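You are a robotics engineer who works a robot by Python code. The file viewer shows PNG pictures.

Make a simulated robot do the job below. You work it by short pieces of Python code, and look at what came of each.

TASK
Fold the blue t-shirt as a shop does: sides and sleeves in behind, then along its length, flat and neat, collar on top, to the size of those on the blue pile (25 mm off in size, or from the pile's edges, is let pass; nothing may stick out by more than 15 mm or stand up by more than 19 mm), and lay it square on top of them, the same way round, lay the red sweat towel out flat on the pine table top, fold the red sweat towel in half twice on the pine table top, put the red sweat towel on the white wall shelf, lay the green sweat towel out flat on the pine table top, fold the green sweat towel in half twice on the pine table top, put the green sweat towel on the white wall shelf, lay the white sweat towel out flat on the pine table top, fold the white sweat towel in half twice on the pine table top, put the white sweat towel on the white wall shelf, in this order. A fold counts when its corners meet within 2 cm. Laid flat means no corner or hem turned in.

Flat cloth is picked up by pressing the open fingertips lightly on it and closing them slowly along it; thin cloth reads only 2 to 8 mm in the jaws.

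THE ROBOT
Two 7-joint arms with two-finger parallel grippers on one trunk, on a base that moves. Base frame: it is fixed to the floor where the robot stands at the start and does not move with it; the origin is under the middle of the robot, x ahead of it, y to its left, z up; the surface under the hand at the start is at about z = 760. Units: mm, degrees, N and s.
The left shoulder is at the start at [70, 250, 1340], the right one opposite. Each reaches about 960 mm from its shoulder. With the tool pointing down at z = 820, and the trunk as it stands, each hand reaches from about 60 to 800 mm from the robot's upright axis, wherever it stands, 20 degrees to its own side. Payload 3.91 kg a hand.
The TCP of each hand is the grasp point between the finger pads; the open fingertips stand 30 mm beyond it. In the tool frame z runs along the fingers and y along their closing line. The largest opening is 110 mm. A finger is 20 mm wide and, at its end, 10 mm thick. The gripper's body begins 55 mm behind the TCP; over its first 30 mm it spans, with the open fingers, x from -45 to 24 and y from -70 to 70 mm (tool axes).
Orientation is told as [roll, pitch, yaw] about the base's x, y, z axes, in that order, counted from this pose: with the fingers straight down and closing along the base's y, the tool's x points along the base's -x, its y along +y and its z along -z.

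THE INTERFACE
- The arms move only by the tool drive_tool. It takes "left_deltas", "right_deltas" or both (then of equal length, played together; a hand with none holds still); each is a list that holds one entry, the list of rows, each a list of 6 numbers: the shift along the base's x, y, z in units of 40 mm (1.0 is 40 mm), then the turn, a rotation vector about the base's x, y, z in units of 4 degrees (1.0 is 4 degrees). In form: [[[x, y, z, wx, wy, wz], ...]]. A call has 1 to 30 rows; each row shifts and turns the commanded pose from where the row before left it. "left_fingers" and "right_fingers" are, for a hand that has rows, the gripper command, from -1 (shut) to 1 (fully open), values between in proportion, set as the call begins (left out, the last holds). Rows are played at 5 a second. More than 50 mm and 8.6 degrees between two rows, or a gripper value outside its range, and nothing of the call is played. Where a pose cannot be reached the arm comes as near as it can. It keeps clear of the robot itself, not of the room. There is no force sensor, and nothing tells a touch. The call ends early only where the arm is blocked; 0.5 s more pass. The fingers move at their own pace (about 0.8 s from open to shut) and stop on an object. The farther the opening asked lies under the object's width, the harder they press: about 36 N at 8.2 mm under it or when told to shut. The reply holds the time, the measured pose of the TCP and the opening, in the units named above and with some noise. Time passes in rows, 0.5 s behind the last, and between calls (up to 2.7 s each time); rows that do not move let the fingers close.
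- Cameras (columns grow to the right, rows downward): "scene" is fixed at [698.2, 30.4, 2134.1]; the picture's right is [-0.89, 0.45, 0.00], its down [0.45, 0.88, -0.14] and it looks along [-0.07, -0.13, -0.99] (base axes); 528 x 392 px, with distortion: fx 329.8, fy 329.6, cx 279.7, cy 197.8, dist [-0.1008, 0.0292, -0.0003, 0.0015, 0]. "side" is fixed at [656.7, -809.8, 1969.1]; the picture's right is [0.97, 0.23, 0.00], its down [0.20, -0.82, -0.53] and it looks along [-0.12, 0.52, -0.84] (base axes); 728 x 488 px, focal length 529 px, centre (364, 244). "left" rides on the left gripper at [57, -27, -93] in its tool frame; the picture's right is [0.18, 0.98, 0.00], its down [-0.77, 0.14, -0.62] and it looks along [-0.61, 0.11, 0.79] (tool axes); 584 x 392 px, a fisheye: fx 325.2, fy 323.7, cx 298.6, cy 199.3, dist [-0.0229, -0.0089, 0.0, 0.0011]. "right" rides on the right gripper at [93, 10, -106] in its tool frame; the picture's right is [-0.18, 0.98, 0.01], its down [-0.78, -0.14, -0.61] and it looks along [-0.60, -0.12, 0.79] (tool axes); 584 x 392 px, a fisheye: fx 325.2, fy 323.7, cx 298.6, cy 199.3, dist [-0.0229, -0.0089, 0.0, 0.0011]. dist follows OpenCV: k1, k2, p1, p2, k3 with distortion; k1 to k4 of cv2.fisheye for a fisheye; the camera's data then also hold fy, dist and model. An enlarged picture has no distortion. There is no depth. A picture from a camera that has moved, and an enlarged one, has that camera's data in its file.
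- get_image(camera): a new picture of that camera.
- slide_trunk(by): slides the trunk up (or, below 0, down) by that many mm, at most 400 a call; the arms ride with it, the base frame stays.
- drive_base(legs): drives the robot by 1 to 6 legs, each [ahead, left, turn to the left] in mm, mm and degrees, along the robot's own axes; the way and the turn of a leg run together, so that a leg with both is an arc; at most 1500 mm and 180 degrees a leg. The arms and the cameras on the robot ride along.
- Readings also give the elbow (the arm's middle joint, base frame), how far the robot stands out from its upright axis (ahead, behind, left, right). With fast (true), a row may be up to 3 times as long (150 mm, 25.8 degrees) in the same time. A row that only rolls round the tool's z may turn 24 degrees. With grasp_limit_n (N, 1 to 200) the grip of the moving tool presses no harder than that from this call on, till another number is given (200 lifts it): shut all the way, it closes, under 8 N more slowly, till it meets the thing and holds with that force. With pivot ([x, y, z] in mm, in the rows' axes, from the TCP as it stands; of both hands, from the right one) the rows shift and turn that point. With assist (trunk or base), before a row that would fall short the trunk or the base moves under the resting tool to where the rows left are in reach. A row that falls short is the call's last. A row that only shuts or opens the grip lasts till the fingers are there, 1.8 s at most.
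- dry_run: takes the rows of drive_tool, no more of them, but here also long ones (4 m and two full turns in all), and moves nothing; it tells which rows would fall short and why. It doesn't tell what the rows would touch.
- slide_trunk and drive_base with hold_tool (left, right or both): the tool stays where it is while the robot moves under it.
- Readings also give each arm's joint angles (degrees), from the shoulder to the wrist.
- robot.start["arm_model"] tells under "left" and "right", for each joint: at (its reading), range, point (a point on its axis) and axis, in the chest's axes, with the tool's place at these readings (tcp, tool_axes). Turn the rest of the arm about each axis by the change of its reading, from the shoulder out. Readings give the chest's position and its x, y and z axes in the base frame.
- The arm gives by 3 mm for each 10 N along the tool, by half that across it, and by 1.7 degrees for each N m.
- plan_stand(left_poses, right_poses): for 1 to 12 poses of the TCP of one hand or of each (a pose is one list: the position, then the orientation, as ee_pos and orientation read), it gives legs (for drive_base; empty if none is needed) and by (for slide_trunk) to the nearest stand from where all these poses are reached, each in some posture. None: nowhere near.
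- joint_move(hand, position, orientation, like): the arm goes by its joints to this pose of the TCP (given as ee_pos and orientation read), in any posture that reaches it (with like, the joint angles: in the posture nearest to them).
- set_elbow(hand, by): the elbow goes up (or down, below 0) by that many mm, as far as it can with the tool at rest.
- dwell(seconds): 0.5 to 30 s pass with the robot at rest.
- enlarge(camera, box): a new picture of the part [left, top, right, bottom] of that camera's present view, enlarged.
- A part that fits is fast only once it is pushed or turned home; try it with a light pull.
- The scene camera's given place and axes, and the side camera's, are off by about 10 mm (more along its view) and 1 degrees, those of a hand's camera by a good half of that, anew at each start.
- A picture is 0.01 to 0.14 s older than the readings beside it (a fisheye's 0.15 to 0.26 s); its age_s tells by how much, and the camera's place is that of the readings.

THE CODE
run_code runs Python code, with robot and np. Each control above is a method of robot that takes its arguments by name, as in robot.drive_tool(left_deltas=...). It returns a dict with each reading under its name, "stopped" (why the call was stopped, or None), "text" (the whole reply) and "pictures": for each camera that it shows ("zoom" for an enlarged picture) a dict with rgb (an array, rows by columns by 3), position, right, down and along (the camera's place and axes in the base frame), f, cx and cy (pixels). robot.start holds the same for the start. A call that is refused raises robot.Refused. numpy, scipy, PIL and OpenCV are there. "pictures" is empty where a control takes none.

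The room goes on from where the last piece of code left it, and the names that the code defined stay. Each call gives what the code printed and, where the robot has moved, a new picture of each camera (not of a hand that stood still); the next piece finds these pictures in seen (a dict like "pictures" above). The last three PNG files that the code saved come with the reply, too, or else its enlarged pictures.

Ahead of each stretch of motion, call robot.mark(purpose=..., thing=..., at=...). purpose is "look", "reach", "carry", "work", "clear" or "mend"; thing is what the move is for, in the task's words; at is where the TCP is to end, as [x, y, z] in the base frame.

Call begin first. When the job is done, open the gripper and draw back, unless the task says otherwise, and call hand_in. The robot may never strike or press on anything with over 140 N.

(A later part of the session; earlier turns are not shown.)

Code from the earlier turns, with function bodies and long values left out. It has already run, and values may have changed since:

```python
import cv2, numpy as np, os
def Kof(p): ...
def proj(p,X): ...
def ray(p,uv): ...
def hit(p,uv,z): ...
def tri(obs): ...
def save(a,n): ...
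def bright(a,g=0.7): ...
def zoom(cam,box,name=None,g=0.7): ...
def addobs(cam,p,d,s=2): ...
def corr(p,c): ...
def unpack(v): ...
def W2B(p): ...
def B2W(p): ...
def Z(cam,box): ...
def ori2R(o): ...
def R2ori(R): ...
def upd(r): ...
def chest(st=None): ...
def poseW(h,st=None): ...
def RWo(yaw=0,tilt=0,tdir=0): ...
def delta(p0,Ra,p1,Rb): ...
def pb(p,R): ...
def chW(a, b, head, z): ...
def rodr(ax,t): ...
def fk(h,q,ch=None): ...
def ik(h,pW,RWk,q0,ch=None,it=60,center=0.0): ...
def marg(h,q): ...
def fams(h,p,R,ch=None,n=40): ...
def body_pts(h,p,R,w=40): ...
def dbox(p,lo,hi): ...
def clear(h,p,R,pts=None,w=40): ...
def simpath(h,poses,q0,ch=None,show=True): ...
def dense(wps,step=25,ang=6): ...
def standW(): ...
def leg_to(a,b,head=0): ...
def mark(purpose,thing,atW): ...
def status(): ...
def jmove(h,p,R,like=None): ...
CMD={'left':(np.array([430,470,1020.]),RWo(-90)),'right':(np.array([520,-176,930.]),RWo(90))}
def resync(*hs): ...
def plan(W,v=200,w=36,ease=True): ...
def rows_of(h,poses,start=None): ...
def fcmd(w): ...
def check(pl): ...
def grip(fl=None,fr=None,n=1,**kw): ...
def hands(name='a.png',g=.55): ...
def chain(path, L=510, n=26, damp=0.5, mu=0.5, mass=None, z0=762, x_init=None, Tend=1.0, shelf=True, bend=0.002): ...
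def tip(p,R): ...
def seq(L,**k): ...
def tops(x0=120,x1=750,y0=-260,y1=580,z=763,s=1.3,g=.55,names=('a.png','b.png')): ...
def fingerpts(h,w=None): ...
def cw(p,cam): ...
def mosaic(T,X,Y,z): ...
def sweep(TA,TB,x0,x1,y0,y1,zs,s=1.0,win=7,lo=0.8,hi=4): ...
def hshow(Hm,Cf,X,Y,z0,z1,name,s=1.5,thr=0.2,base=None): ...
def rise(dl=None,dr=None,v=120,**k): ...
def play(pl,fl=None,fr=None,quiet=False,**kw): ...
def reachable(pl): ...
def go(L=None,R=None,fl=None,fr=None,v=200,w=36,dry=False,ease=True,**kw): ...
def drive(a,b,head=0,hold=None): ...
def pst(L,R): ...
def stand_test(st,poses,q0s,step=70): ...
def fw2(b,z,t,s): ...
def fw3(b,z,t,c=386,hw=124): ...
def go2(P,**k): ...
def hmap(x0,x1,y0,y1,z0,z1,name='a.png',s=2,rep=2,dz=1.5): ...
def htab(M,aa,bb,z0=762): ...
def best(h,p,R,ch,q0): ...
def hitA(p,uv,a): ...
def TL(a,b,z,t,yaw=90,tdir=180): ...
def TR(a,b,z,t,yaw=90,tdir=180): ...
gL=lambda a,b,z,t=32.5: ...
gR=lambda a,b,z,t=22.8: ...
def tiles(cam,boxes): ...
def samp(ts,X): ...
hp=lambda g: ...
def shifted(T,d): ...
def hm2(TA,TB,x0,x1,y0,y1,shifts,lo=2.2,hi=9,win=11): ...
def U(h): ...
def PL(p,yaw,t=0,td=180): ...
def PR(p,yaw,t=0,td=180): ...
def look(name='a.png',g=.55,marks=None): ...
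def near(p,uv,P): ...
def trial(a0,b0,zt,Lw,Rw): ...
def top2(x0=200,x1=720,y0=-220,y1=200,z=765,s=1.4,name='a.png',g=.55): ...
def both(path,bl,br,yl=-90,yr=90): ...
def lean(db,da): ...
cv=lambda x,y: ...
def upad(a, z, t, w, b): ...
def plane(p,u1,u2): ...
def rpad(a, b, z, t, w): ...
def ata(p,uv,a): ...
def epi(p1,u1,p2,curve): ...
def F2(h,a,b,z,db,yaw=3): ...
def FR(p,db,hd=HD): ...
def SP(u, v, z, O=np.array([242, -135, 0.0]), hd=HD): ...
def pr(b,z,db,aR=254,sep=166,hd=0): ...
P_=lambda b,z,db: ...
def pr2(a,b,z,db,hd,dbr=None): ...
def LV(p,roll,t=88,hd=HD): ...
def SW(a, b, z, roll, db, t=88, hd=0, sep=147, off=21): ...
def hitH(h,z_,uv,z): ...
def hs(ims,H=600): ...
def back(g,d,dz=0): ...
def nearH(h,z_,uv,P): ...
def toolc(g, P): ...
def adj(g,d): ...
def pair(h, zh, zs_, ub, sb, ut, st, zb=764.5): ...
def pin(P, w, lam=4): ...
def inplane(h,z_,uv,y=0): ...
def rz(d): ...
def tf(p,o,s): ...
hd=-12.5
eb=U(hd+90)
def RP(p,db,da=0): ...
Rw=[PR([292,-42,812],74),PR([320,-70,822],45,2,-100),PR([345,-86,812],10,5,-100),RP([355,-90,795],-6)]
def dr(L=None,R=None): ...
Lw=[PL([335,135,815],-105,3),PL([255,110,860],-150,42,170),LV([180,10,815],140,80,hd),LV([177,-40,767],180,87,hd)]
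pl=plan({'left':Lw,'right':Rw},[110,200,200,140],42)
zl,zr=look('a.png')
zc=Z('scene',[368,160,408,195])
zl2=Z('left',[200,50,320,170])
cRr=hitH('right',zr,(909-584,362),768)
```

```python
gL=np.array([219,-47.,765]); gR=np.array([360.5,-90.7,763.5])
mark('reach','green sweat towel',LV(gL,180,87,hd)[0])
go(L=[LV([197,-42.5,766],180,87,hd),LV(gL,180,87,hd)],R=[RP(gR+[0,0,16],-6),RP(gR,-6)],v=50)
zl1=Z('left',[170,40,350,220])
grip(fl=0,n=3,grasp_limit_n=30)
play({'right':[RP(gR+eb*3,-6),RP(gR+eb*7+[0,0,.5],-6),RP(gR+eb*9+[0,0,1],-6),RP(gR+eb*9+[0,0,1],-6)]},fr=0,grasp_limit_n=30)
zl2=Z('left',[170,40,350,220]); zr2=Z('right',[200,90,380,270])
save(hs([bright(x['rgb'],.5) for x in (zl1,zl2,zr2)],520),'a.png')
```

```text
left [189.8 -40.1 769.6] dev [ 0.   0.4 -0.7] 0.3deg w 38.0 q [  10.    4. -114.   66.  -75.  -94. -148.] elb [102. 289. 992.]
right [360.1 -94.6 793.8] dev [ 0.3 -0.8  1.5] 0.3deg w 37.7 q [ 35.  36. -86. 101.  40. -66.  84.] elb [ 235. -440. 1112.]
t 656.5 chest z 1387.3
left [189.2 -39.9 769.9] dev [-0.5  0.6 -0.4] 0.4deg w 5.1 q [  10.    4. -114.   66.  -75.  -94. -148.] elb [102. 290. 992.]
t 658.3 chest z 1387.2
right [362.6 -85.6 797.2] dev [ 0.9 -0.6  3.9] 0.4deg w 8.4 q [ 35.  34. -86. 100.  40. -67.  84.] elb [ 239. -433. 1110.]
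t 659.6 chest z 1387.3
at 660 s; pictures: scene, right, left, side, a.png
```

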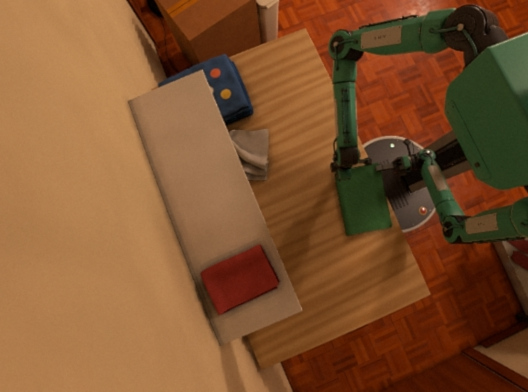

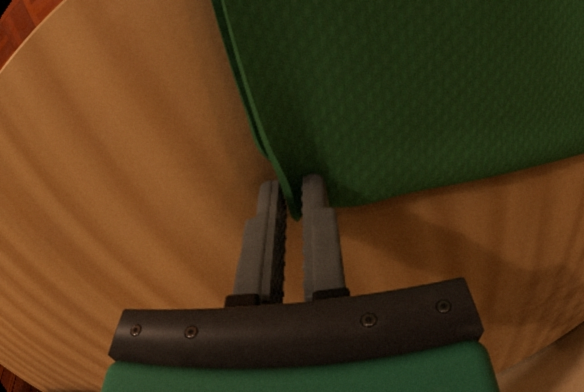

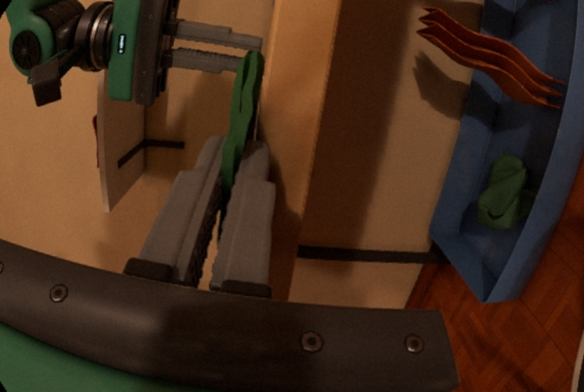

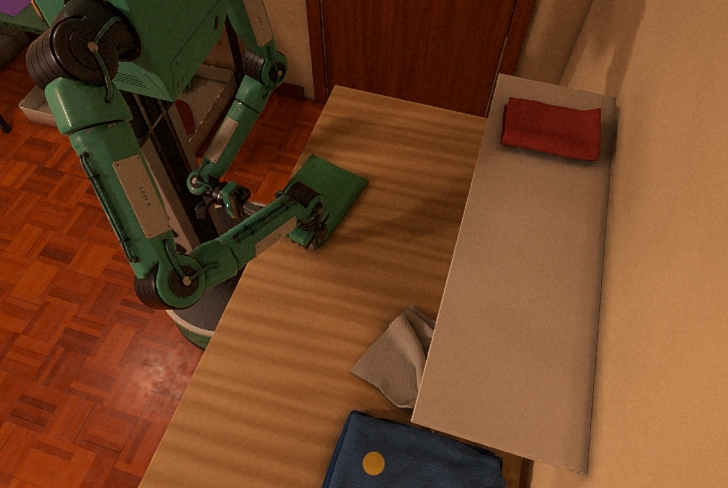

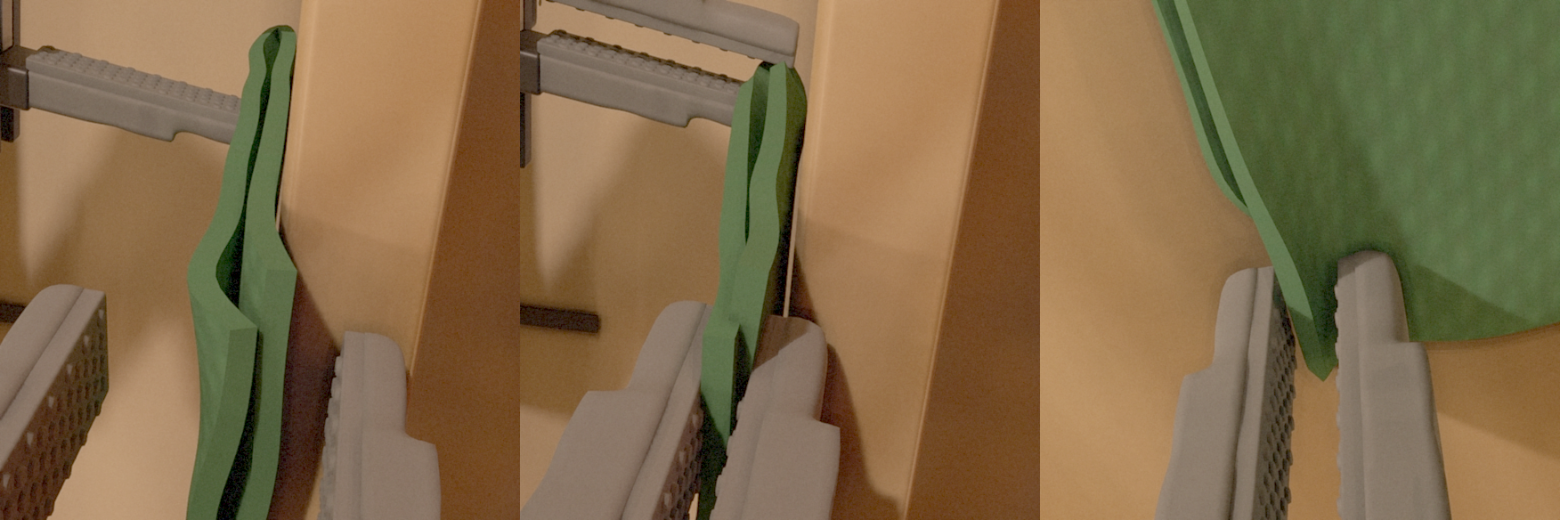

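```python
zl2=Z('left',[215,20,285,90]); zr2=Z('right',[245,140,345,240]); 
u_=proj(cw(robot.start['pictures']['side'],'side'),np.array([362,-85,770.])); zs2=Z('side',[int(u_[0])-20,int(u_[1])-15,int(u_[0])+20,int(u_[1])+15])
save(hs([bright(x['rgb'],.45) for x in (zl2,zr2,zs2)],520),'a.png'); status()
```

```text
left [189.1 -39.9 769.8] ori [-86.8  -0.3  77.4] w 5.1 q [   9.8    4.4 -113.9   66.1  -75.3  -94.4 -148.2] elb [102.2 290.5 992.1]
right [362.6 -85.6 797.2] ori [  6.    0.2 -12.1] w 8.4 q [ 35.3  34.5 -86.  100.4  40.3 -67.1  84.1] elb [ 239.2 -433.2 1109.9]
stand [-24.7  27.4  -0.1] chest z 1387.3 t 659.6 stopped None
at 660 s; pictures: a.png
```

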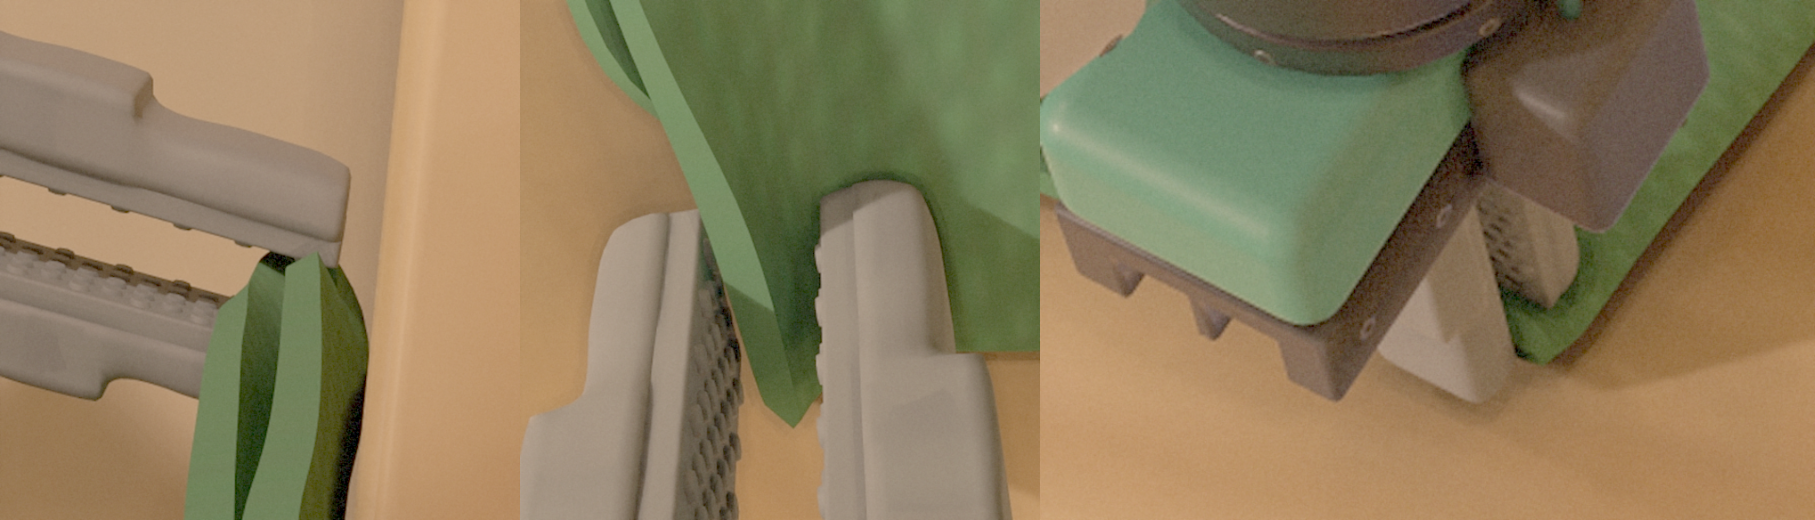

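```python
gR2=gR+eb*9
mark('work','green sweat towel',LV(gL+eb*237+[0,0,21],0,87,hd)[0])
go(L=[LV(gL+eb*3+[0,0,12],176,87,hd),LV(gL+eb*12+[0,0,35],165,87,hd)],R=[RP(gR2+eb*3+[0,0,16],-6),RP(gR2+eb*10+[0,0,42],-5)],v=55)
zl2=Z('left',[150,0,330,180]); zr2=Z('right',[200,90,380,270])
u_=proj(cw(robot.start['pictures']['side'],'side'),np.array([362,-75,800.])); zs2=Z('side',[int(u_[0])-30,int(u_[1])-22,int(u_[0])+30,int(u_[1])+22])
save(hs([bright(x['rgb'],.45) for x in (zl2,zr2,zs2)],520),'a.png')
```

```text
left [191.9 -27.7 804.9] dev [-0.4  1.1 -0.4] 0.3deg w 5.0 q [  11.    9. -113.   76.  -77.  -95. -139.] elb [110. 320. 995.]
right [364.2 -75.8 834. ] dev [ 0.1 -1.1 -0.4] 0.5deg w 4.2 q [ 38.  35. -86. 105.  42. -72.  87.] elb [ 251. -433. 1119.]
t 660.9 chest z 1386.9
at 661 s; pictures: scene, right, left, side, a.png
```

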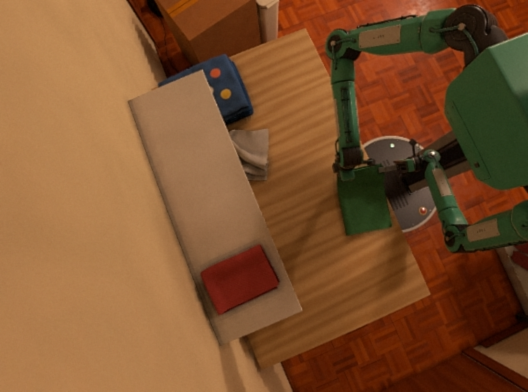

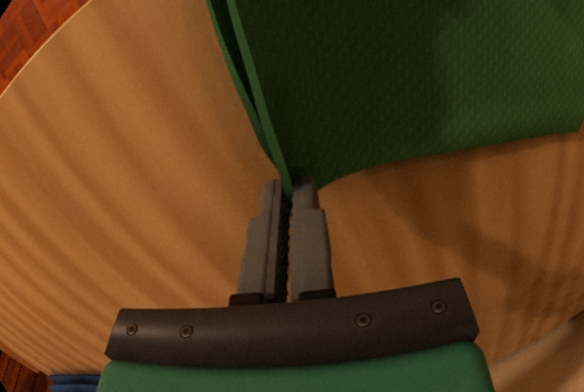

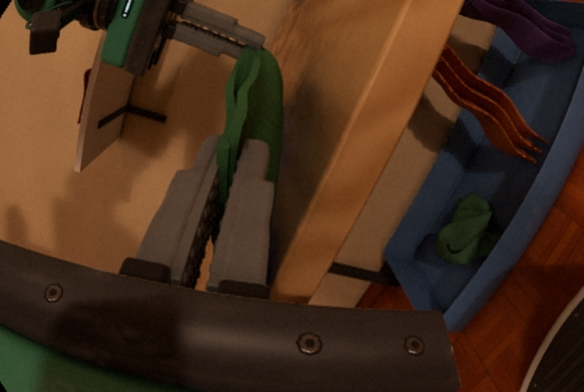

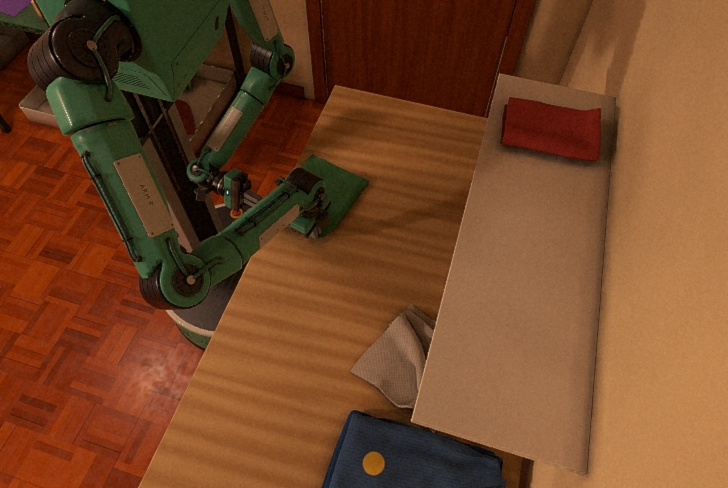

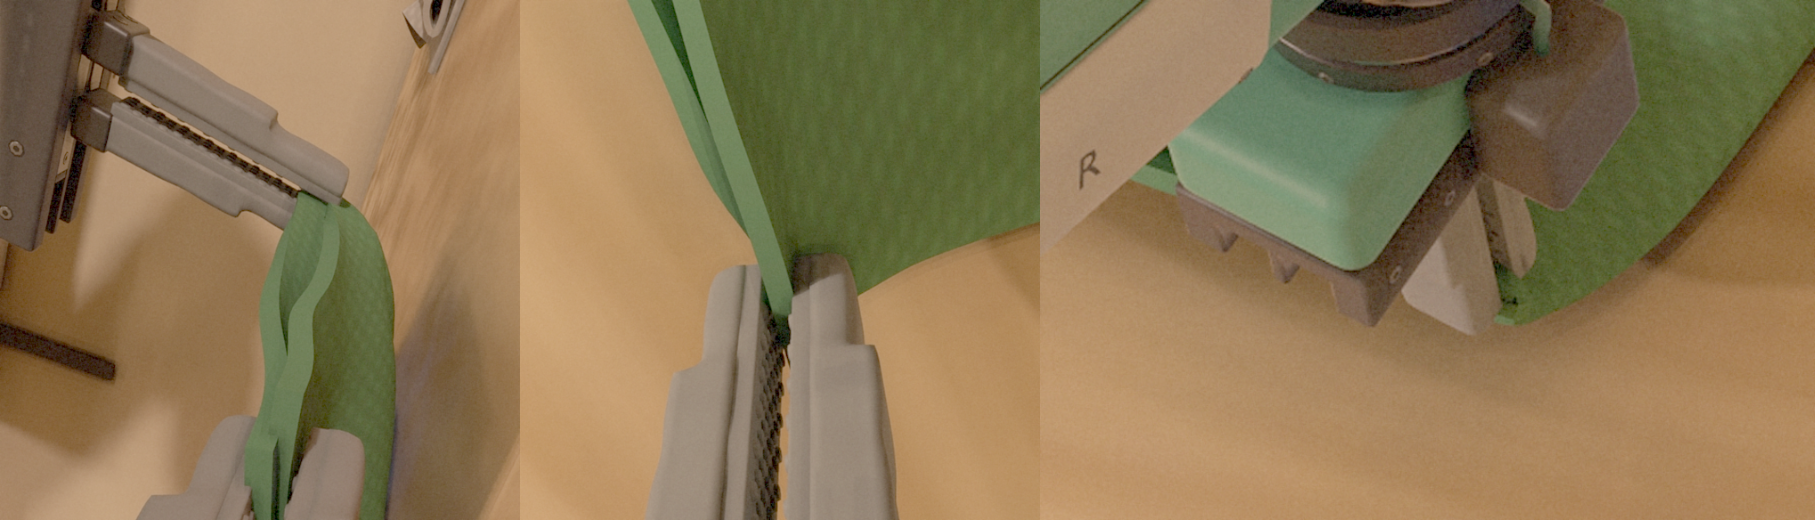

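```python
def SW2(s,z,roll,db,sep,h2=hd,ds=0):
    P=gL+eb*s+U(hd)*ds; P[2]=z; r=np.radians(roll); e=eb*np.cos(r)+np.array([0,0,np.sin(r)])
    t,td=lean(db,4)
    return LV(P,roll,87,h2),PR(P+sep*U(hd)+16*e+8.3*eb,h2,t,td+h2)
arc=[(55,845,135,-2,147,-12.3),(116,874,90,0,146,-12),(174,850,47,2,145,-11.5),(206,818,20,5,144,-11)]
S=[SW2(*x) for x in arc]
fin=[SW2(222,797,7,7,144,-11),SW2(228,786,0,8,144,-11)]
print(dr([s[0] for s in S+fin],[s[1] for s in S+fin]))
go(L=[s[0] for s in S],R=[s[1] for s in S],v=110,w=42)
zl,zr=look('a.png')
a_,b_=top2(190,480,-20,260,770,2.2,'b.png')
```

```text
(21, 'every row is in reach')
left [233.6 160.  822.3] dev [-0.6  0.2 -1. ] 0.4deg w 4.9 q [  12.   34. -107.   93.  -83.  -90.   13.] elb [ 110.  486. 1052.]
right [412.  147.3 853.4] dev [ 0.2 -0.6  1.1] 0.2deg w 4.2 q [ 46.  -2. -86.  73.  50. -87.  87.] elb [ 327. -191. 1108.]
t 666.1 chest z 1386.9
at 666 s; pictures: scene, right, left, side, a.png, b.png
```

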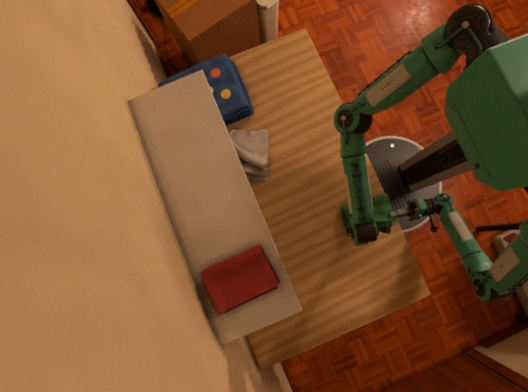

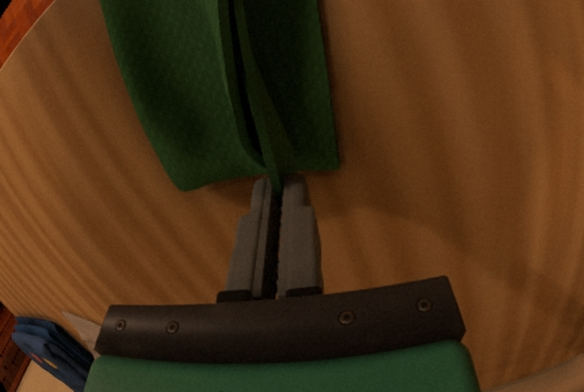

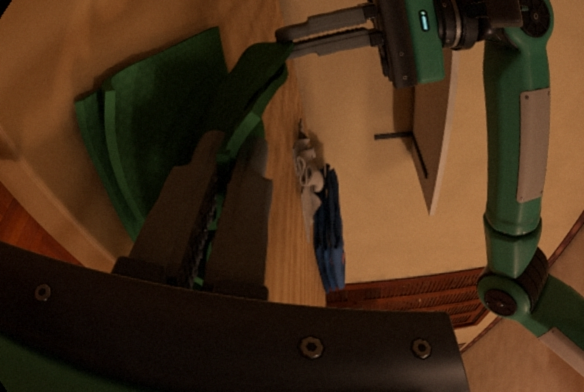

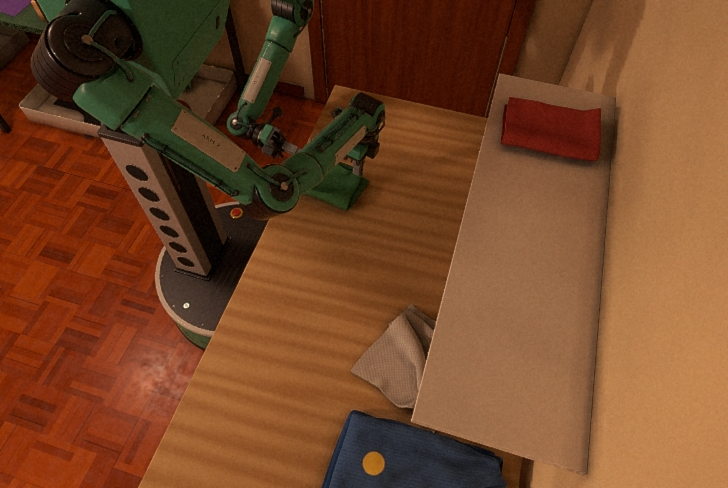

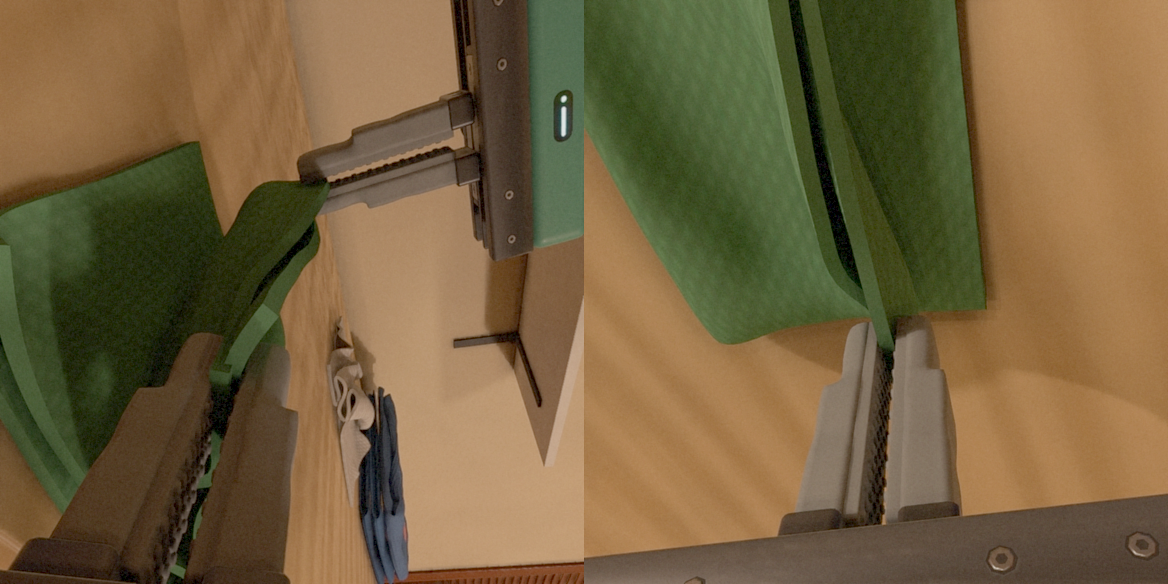

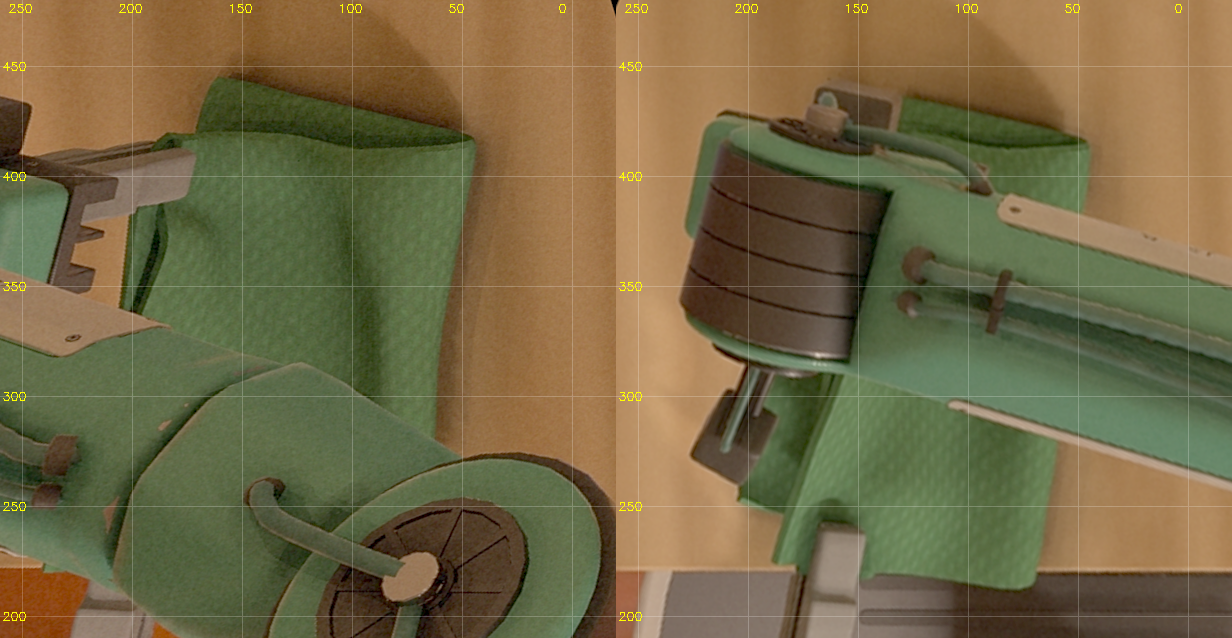

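```python
zl0=Z('left',[55,70,145,150]); zl1=Z('left',[190,90,290,190]); save(hs([bright(zl0['rgb'],.4),bright(zl1['rgb'],.4)],584),'a.png')
zc=Z('scene',[370,200,410,232]); save(bright(zc['rgb'],.5),'b.png')
print('crease corner (right frame)',hitH('right',zr,(986-584,308),770), hitH('right',zr,(955-584,5),768))
```

```text
crease corner (right frame) [432.9 167.9 770. ] [328.5 190.  768. ]
at 666 s; pictures: a.png, b.png
```

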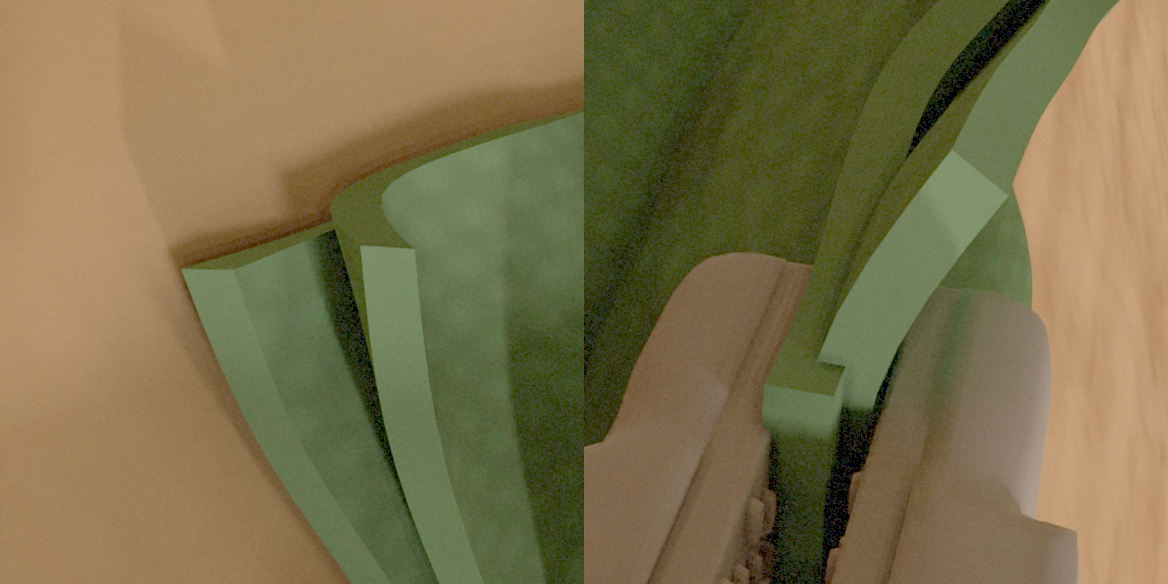

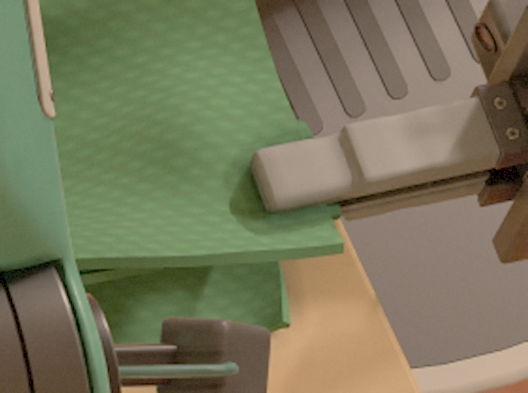

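```python
def tri2(z1,u1,z2,u2,sh):
    q=dict(z1); q['position']=np.array(z1['position'])+sh; X,e=tri([(q,u1),(z2,u2)]); return X,np.round(e[0],1)
sh=np.zeros(3)
K={'2':(zl0,(415,249),(286,326)),'4':(zl1,(423,196),(342,246)),'3':(zl1,(261,365),(340,208))}
for k,(z_,u1,u2) in K.items(): print(k,tri2(z_,u1,zc,u2,sh))
print('1',hit(zl0,(234,269),768.2),hitH('left',zl0,(234,269),768.2), 'low edge',hitH('left',zl0,(183,269),763.7))
p,R_=poseW('left'); tp=p+30*R_[:,2]; print('tip',tp)
for k in ('4','3'):
    X=tri2(K[k][0],K[k][1],zc,K[k][2],sh)[0]; print(k,(X-tp)@R_)
P=tp+R_@[10,-12.5,0]; print('finger corner pred',P,proj(zc,P-[0,0,3.7]),hit(zc,(270,210),P[2]-3.7))
```

```text
2 (array([258.3, 201.4, 786.5]), array([-11.6, -24.2]))
4 (array([247.8, 181.7, 838.5]), array([ -4.3, -14.6]))
3 (array([240.9, 173.2, 827.9]), array([10.4, 31.3]))
1 [258.5 200.2 768.2] [256.5 198.6 768.2] low edge [256.4 199.3 763.7]
tip [263.  154.5 820.7]
4 [ 28.2   7.4 -20.9]
3 [ 15.5   0.5 -25.5]
finger corner pred [265.1 168.1 812.4] [246. 232.] [254.6 164.6 808.7]
at 666 s; pictures: none, as the robot has not moved
```

```python
fin=[SW2(214,799,9,7,143,-11,3),SW2(220,790,3,8,142.5,-11,3.5),SW2(225,786,0,8,142.5,-11,2.6)]
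go(L=[s[0] for s in fin],R=[s[1] for s in fin],v=40)
zl0=Z('left',[140,60,300,200]); zr2=Z('right',[200,90,380,270]); zc=Z('scene',[370,200,410,232])
save(hs([bright(zl0['rgb'],.4),bright(zr2['rgb'],.45),bright(zc['rgb'],.5)],520),'a.png')
```

```text
left [240.2 177.9 790.5] dev [-0.6  0.1 -0.8] 0.1deg w 4.9 q [  12.   34. -107.   86.  -84.  -89.   39.] elb [ 110.  482. 1049.]
right [418.  168.2 816.2] dev [ 0.6 -0.5  1.6] 0.4deg w 4.3 q [ 45.  -8. -88.  60.  50. -84.  84.] elb [ 319. -146. 1109.]
t 668.0 chest z 1386.7
at 668 s; pictures: scene, right, left, side, a.png
```

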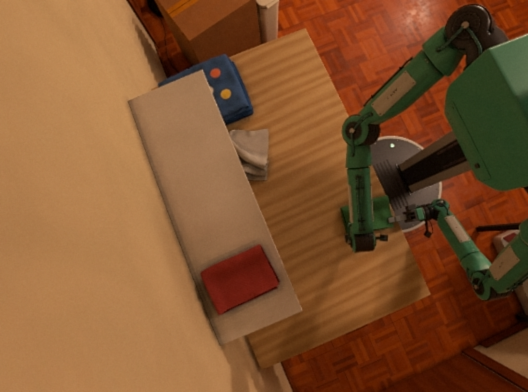

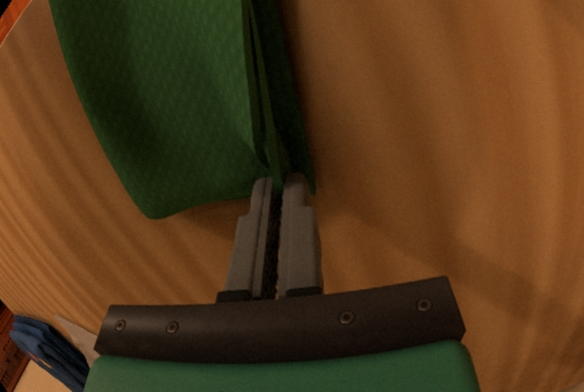

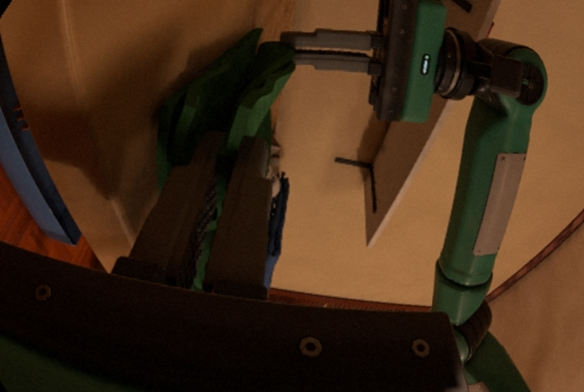

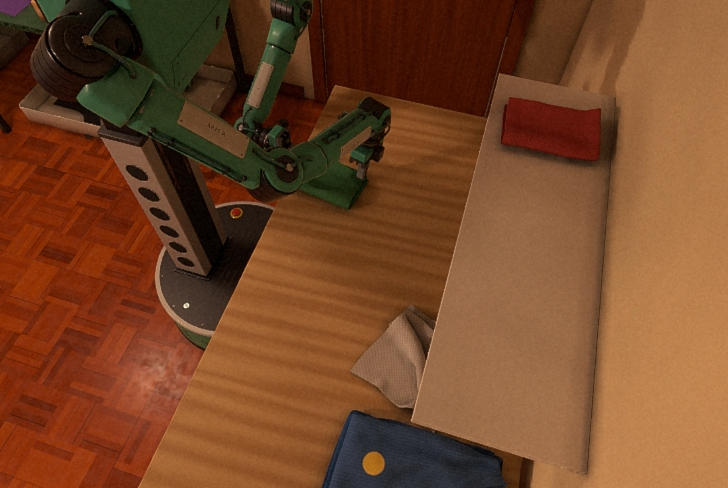

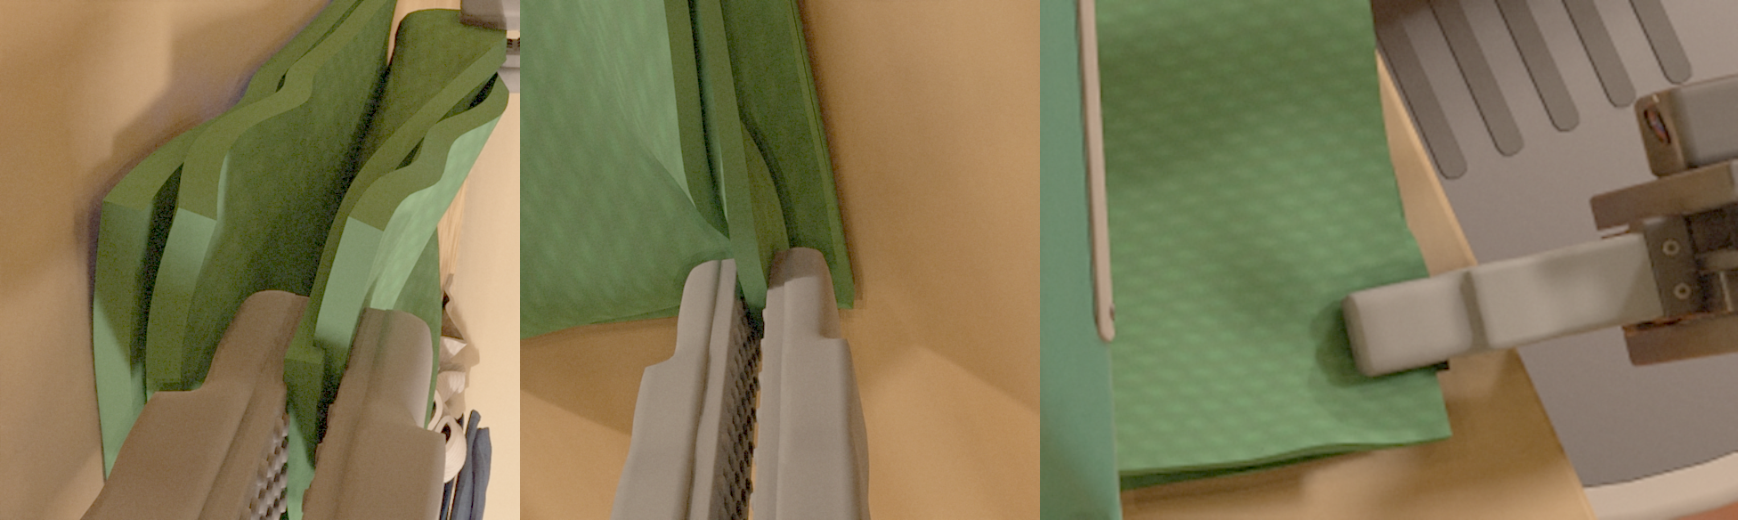

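```python
k=393/520
for z in (788,792): print(hit(zc,(410*k,436*k),z),hit(zc,(409*k,368*k),z-5))
k=584/520
print(tri2(zl0,(383*k,229*k),zc,(410*393/520,436*393/520),np.array([-4,2,-3.7])))
print('1',hitH('left',zl0,(147*k,208*k),768.2+1.5), 'at a=257',[ata(zl0,(x*k,y*k),257) for x,y in((147,208),(215,220),(383,229),(322,348))])
```

```text
[252.6 207.3 788. ] [243.7 192.  783. ]
[253.9 207.  792. ] [245.  191.7 787. ]
(array([253.5, 207.2, 790.6]), array([-0.1,  1.4]))
1 [252.2 203.7 769.7] at a=257 [array([257. , 202.6, 768.2]), array([257. , 202.7, 775.7]), array([257. , 205.7, 794.4]), array([257. , 186.8, 787.7])]
at 668 s; pictures: none, as the robot has not moved
```

```python
h2=-11; e2=U(h2+90); u2=U(h2); P=np.array([270.3,172.1,786.])
t,td=lean(8,4); PRt=CMD['right'][0]+30*CMD['right'][1][:,2]+[0,0,1]
mark('clear','green sweat towel',LV(P+e2*48-u2*30+[0,0,8],0,87,h2)[0])
play({'left':[LV(P+[0,0,3],0,87,h2),LV(P+[0,0,6],0,87,h2)],'right':[PR(PRt+[0,0,1],h2,t,td+h2),PR(PRt+e2*2+[0,0,5],h2,t,td+h2)]},fl=19,fr=22)
go(L=[LV(P+e2*20-u2*3+[0,0,6],0,87,h2),LV(P+e2*38-u2*12+[0,0,6],0,87,h2),LV(P+e2*42-u2*55+[0,0,8],0,87,h2)],
   R=[PR(PRt+e2*3+[0,0,22],h2,t,td+h2),PR(PRt+[0,-5,40],h2,t*.8,td+h2),PR(PRt+[-10,-40,62],h2,t*.6,td+h2)],v=[35,45,90])
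zl0=Z('left',[120,60,300,240]); zr2=Z('right',[200,0,440,240]); zc=Z('scene',[370,200,410,232])
save(hs([bright(zl0['rgb'],.4),bright(zr2['rgb'],.45),bright(zc['rgb'],.5)],584),'a.png')
a_,b_=top2(190,480,-20,260,772,2.2,'b.png')
```

```text
left [240.4 178.3 796.6] dev [-0.5  0.5 -0.7] 0.1deg w 18.9 q [  12.   34. -107.   88.  -84.  -89.   38.] elb [ 109.  486. 1052.]
right [418.7 169.8 820.4] dev [ 0.9 -0.9  0.8] 0.5deg w 22.3 q [ 45.  -8. -88.  60.  50. -85.  84.] elb [ 320. -145. 1110.]
t 669.0 chest z 1386.6
left [193.6 230.1 799. ] dev [-1.4  0.5 -0.3] 0.1deg w 18.9 q [   9.   39. -109.   89.  -87.  -93.   42.] elb [  88.  516. 1070.]
right [407.1 125.7 877.6] dev [ 0.8 -1.5  0.7] 0.5deg w 22.3 q [ 47.   2. -86.  81.  50. -90.  90.] elb [ 334. -219. 1115.]
t 671.2 chest z 1387.6
at 671 s; pictures: scene, right, left, side, a.png, b.png
```

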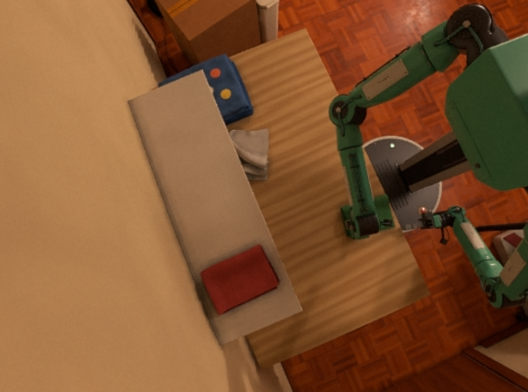

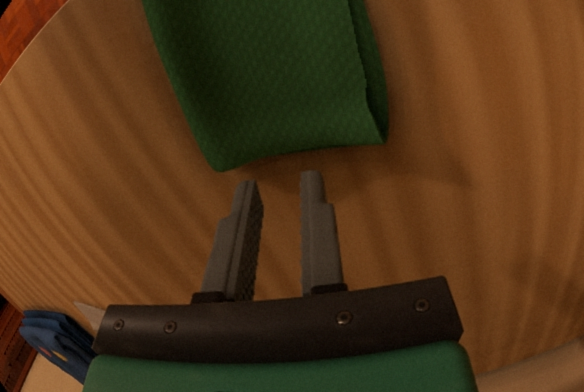

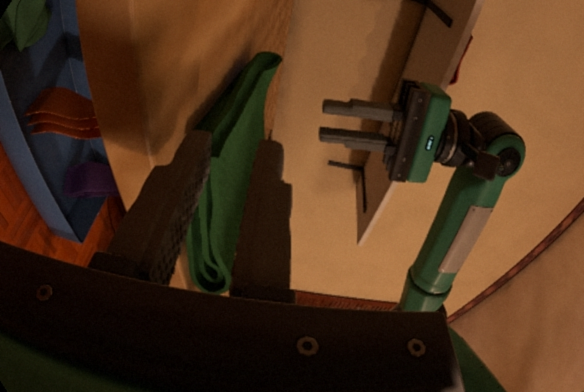

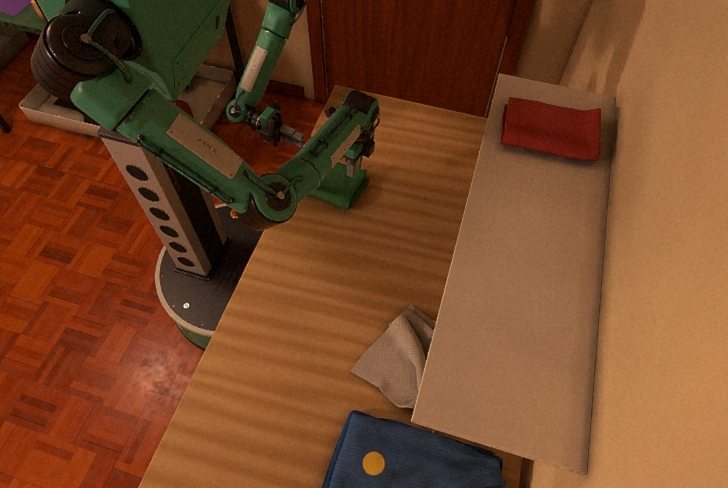

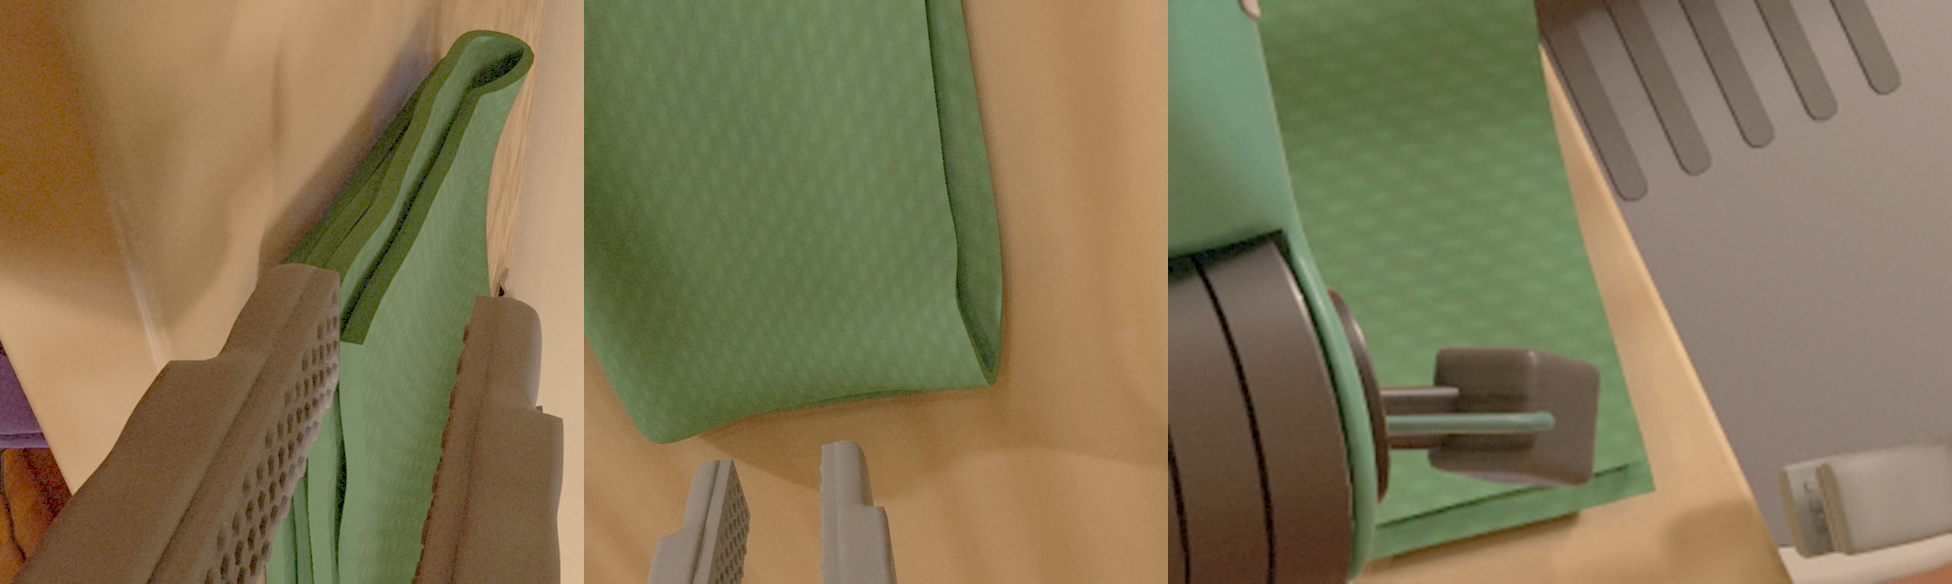

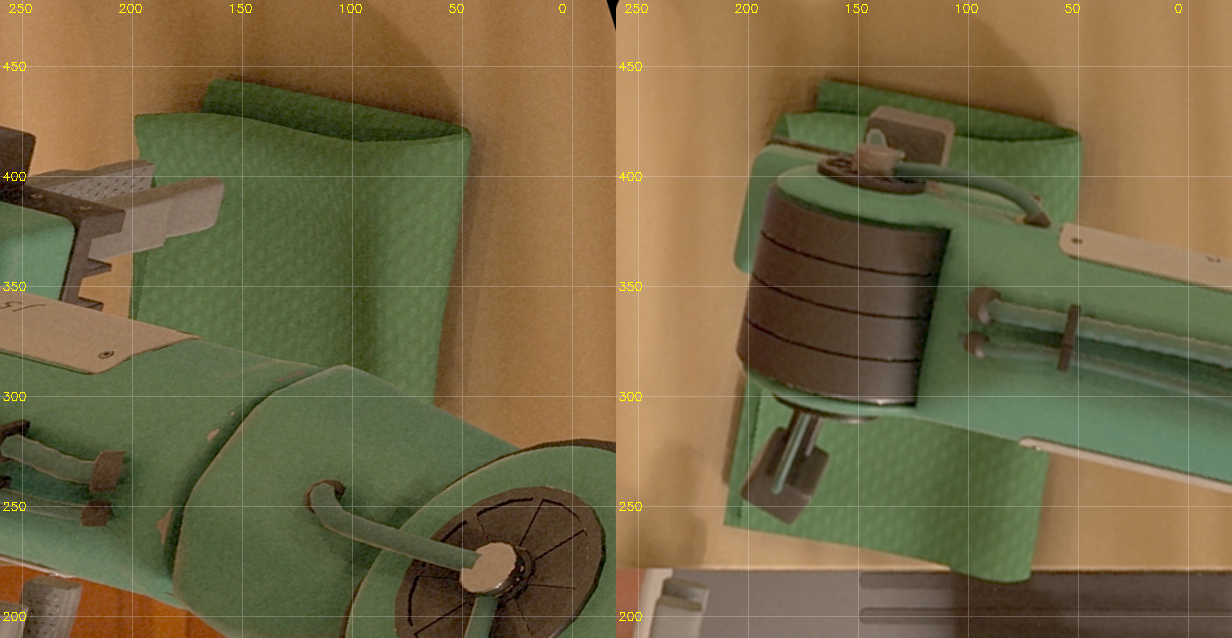

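```python
print('upper crease corner',hitH('right',zr2,(408,385),788), 'l3 edge',hitH('right',zr2,(417,280),776),'l4 edge',hitH('right',zr2,(374,290),784),hitH('right',zr2,(342,5),781),hitH('right',zr2,(380,5),776))
k=393/584
print('c3',hit(zc,((1655-1168)*k,488*k),776),'c4',hit(zc,((1645-1168)*k,459*k),780))
zl1=Z('left',[215,35,305,125]); zs2=Z('side',[340,160,385,195]); save(hs([bright(zl1['rgb'],.4),bright(zs2['rgb'],.45)],584),'a.png')
```

```text
upper crease corner [424.2 181.5 788. ] l3 edge [395.  192.3 776. ] l4 edge [391.  178.7 784. ] [319.  189.1 781. ] [322.4 198.4 776. ]
c3 [242.8 210.4 776. ] c4 [243.4 203.2 780. ]
at 671 s; pictures: a.png
```

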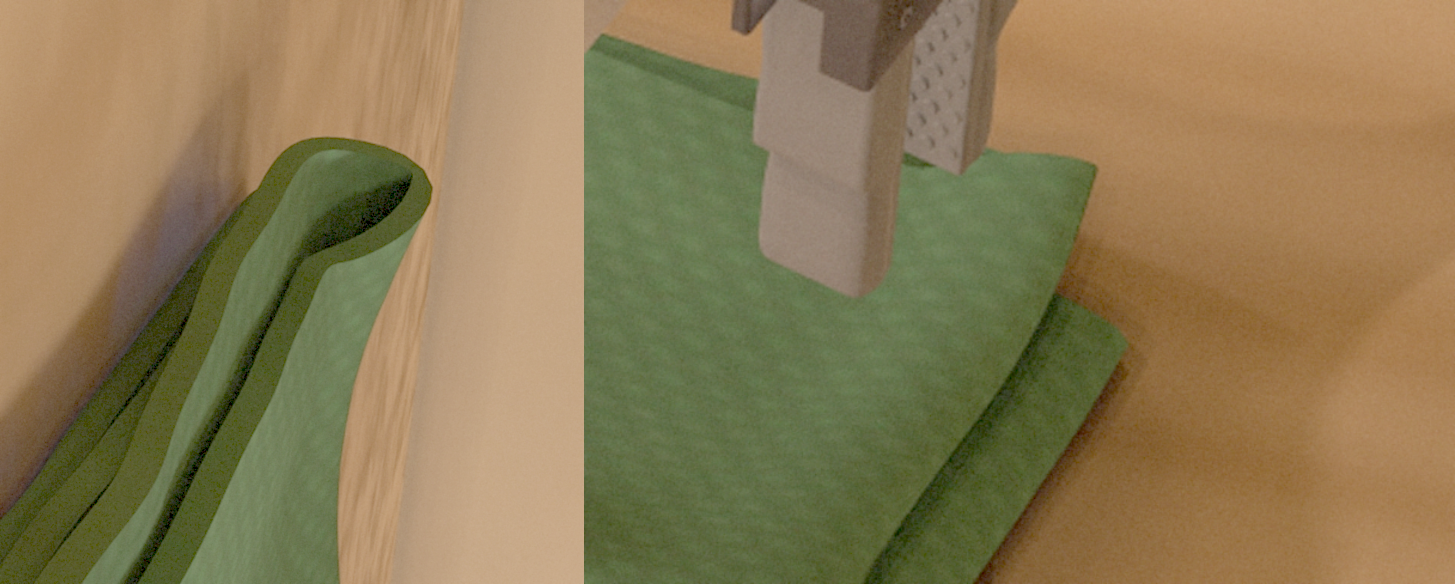

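```python
zc2=Z('scene',[335,215,375,245]); save(bright(zc2['rgb'],.45),'a.png')
k=488/584
su=((1097-584)*k,165*k); sl=((1127-584)*k,345*k)
print('lower (side, z767)',hit(zs2,sl,767))
for zz in (788,792,796,800): print(zz,hit(zs2,su,zz),hitH('right',zr2,(408,385),zz+2),hitH('left',zl1,(425,185),zz+3.7))
```

```text
lower (side, z767) [443.4 166.  767. ]
788 [431.7 186.1 788. ] [423.2 181.4 790. ] [464.2 156.2 791.7]
792 [432.6 182.9 792. ] [421.2 181.4 794. ] [406.6 183.4 795.7]
796 [433.6 179.7 796. ] [419.2 181.3 798. ] [349.1 210.6 799.7]
800 [434.5 176.4 800. ] [417.3 181.2 802. ] [291.5 237.8 803.7]
at 671 s; pictures: a.png
```

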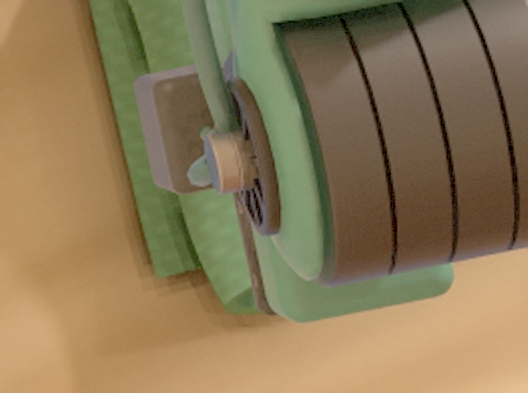

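```python
def RQ(p,db=8,da=2): 
    t,td=lean(db,da); return PR(p,h2,t,td+h2)
q0=np.array([406,182,776.])
mark('mend','green sweat towel',RQ(q0)[0])
go(R=[RQ(q0+[0,-8,48],7),RQ(q0+[0,0,26]),RQ(q0)],fr=36,v=[110,80,45])
zr1=Z('right',[200,90,380,270]); zl1=Z('left',[215,35,305,125])
play({'right':[RQ(q0-e2*8+[0,0,1])]},fr=20,grasp_limit_n=30)
play({'right':[RQ(q0-e2*15.5+[0,0,2])]*2},fr=0,grasp_limit_n=30)
zr2=Z('right',[200,90,380,270]); zl2=Z('left',[215,35,305,125])
save(hs([bright(x['rgb'],.42) for x in (zr1,zl1,zr2,zl2)],470),'a.png')
```

```text
right [408.5 185.1 805.7] dev [ 0.7 -0.8  1. ] 0.4deg w 36.3 q [ 44. -11. -90.  58.  48. -83.  85.] elb [ 312. -128. 1107.]
t 673.1 chest z 1386.8
right [407.3 177.3 806.2] dev [ 1.  -0.7  0.5] 0.6deg w 20.0 q [ 44. -10. -90.  59.  48. -83.  86.] elb [ 312. -137. 1105.]
t 673.9 chest z 1386.8
right [405.3 169.4 808.5] dev [ 0.5 -1.3  1.8] 0.3deg w 4.1 q [ 44.  -8. -90.  62.  47. -84.  86.] elb [ 314. -148. 1104.]
t 674.7 chest z 1386.8
at 675 s; pictures: scene, right, side, a.png
```

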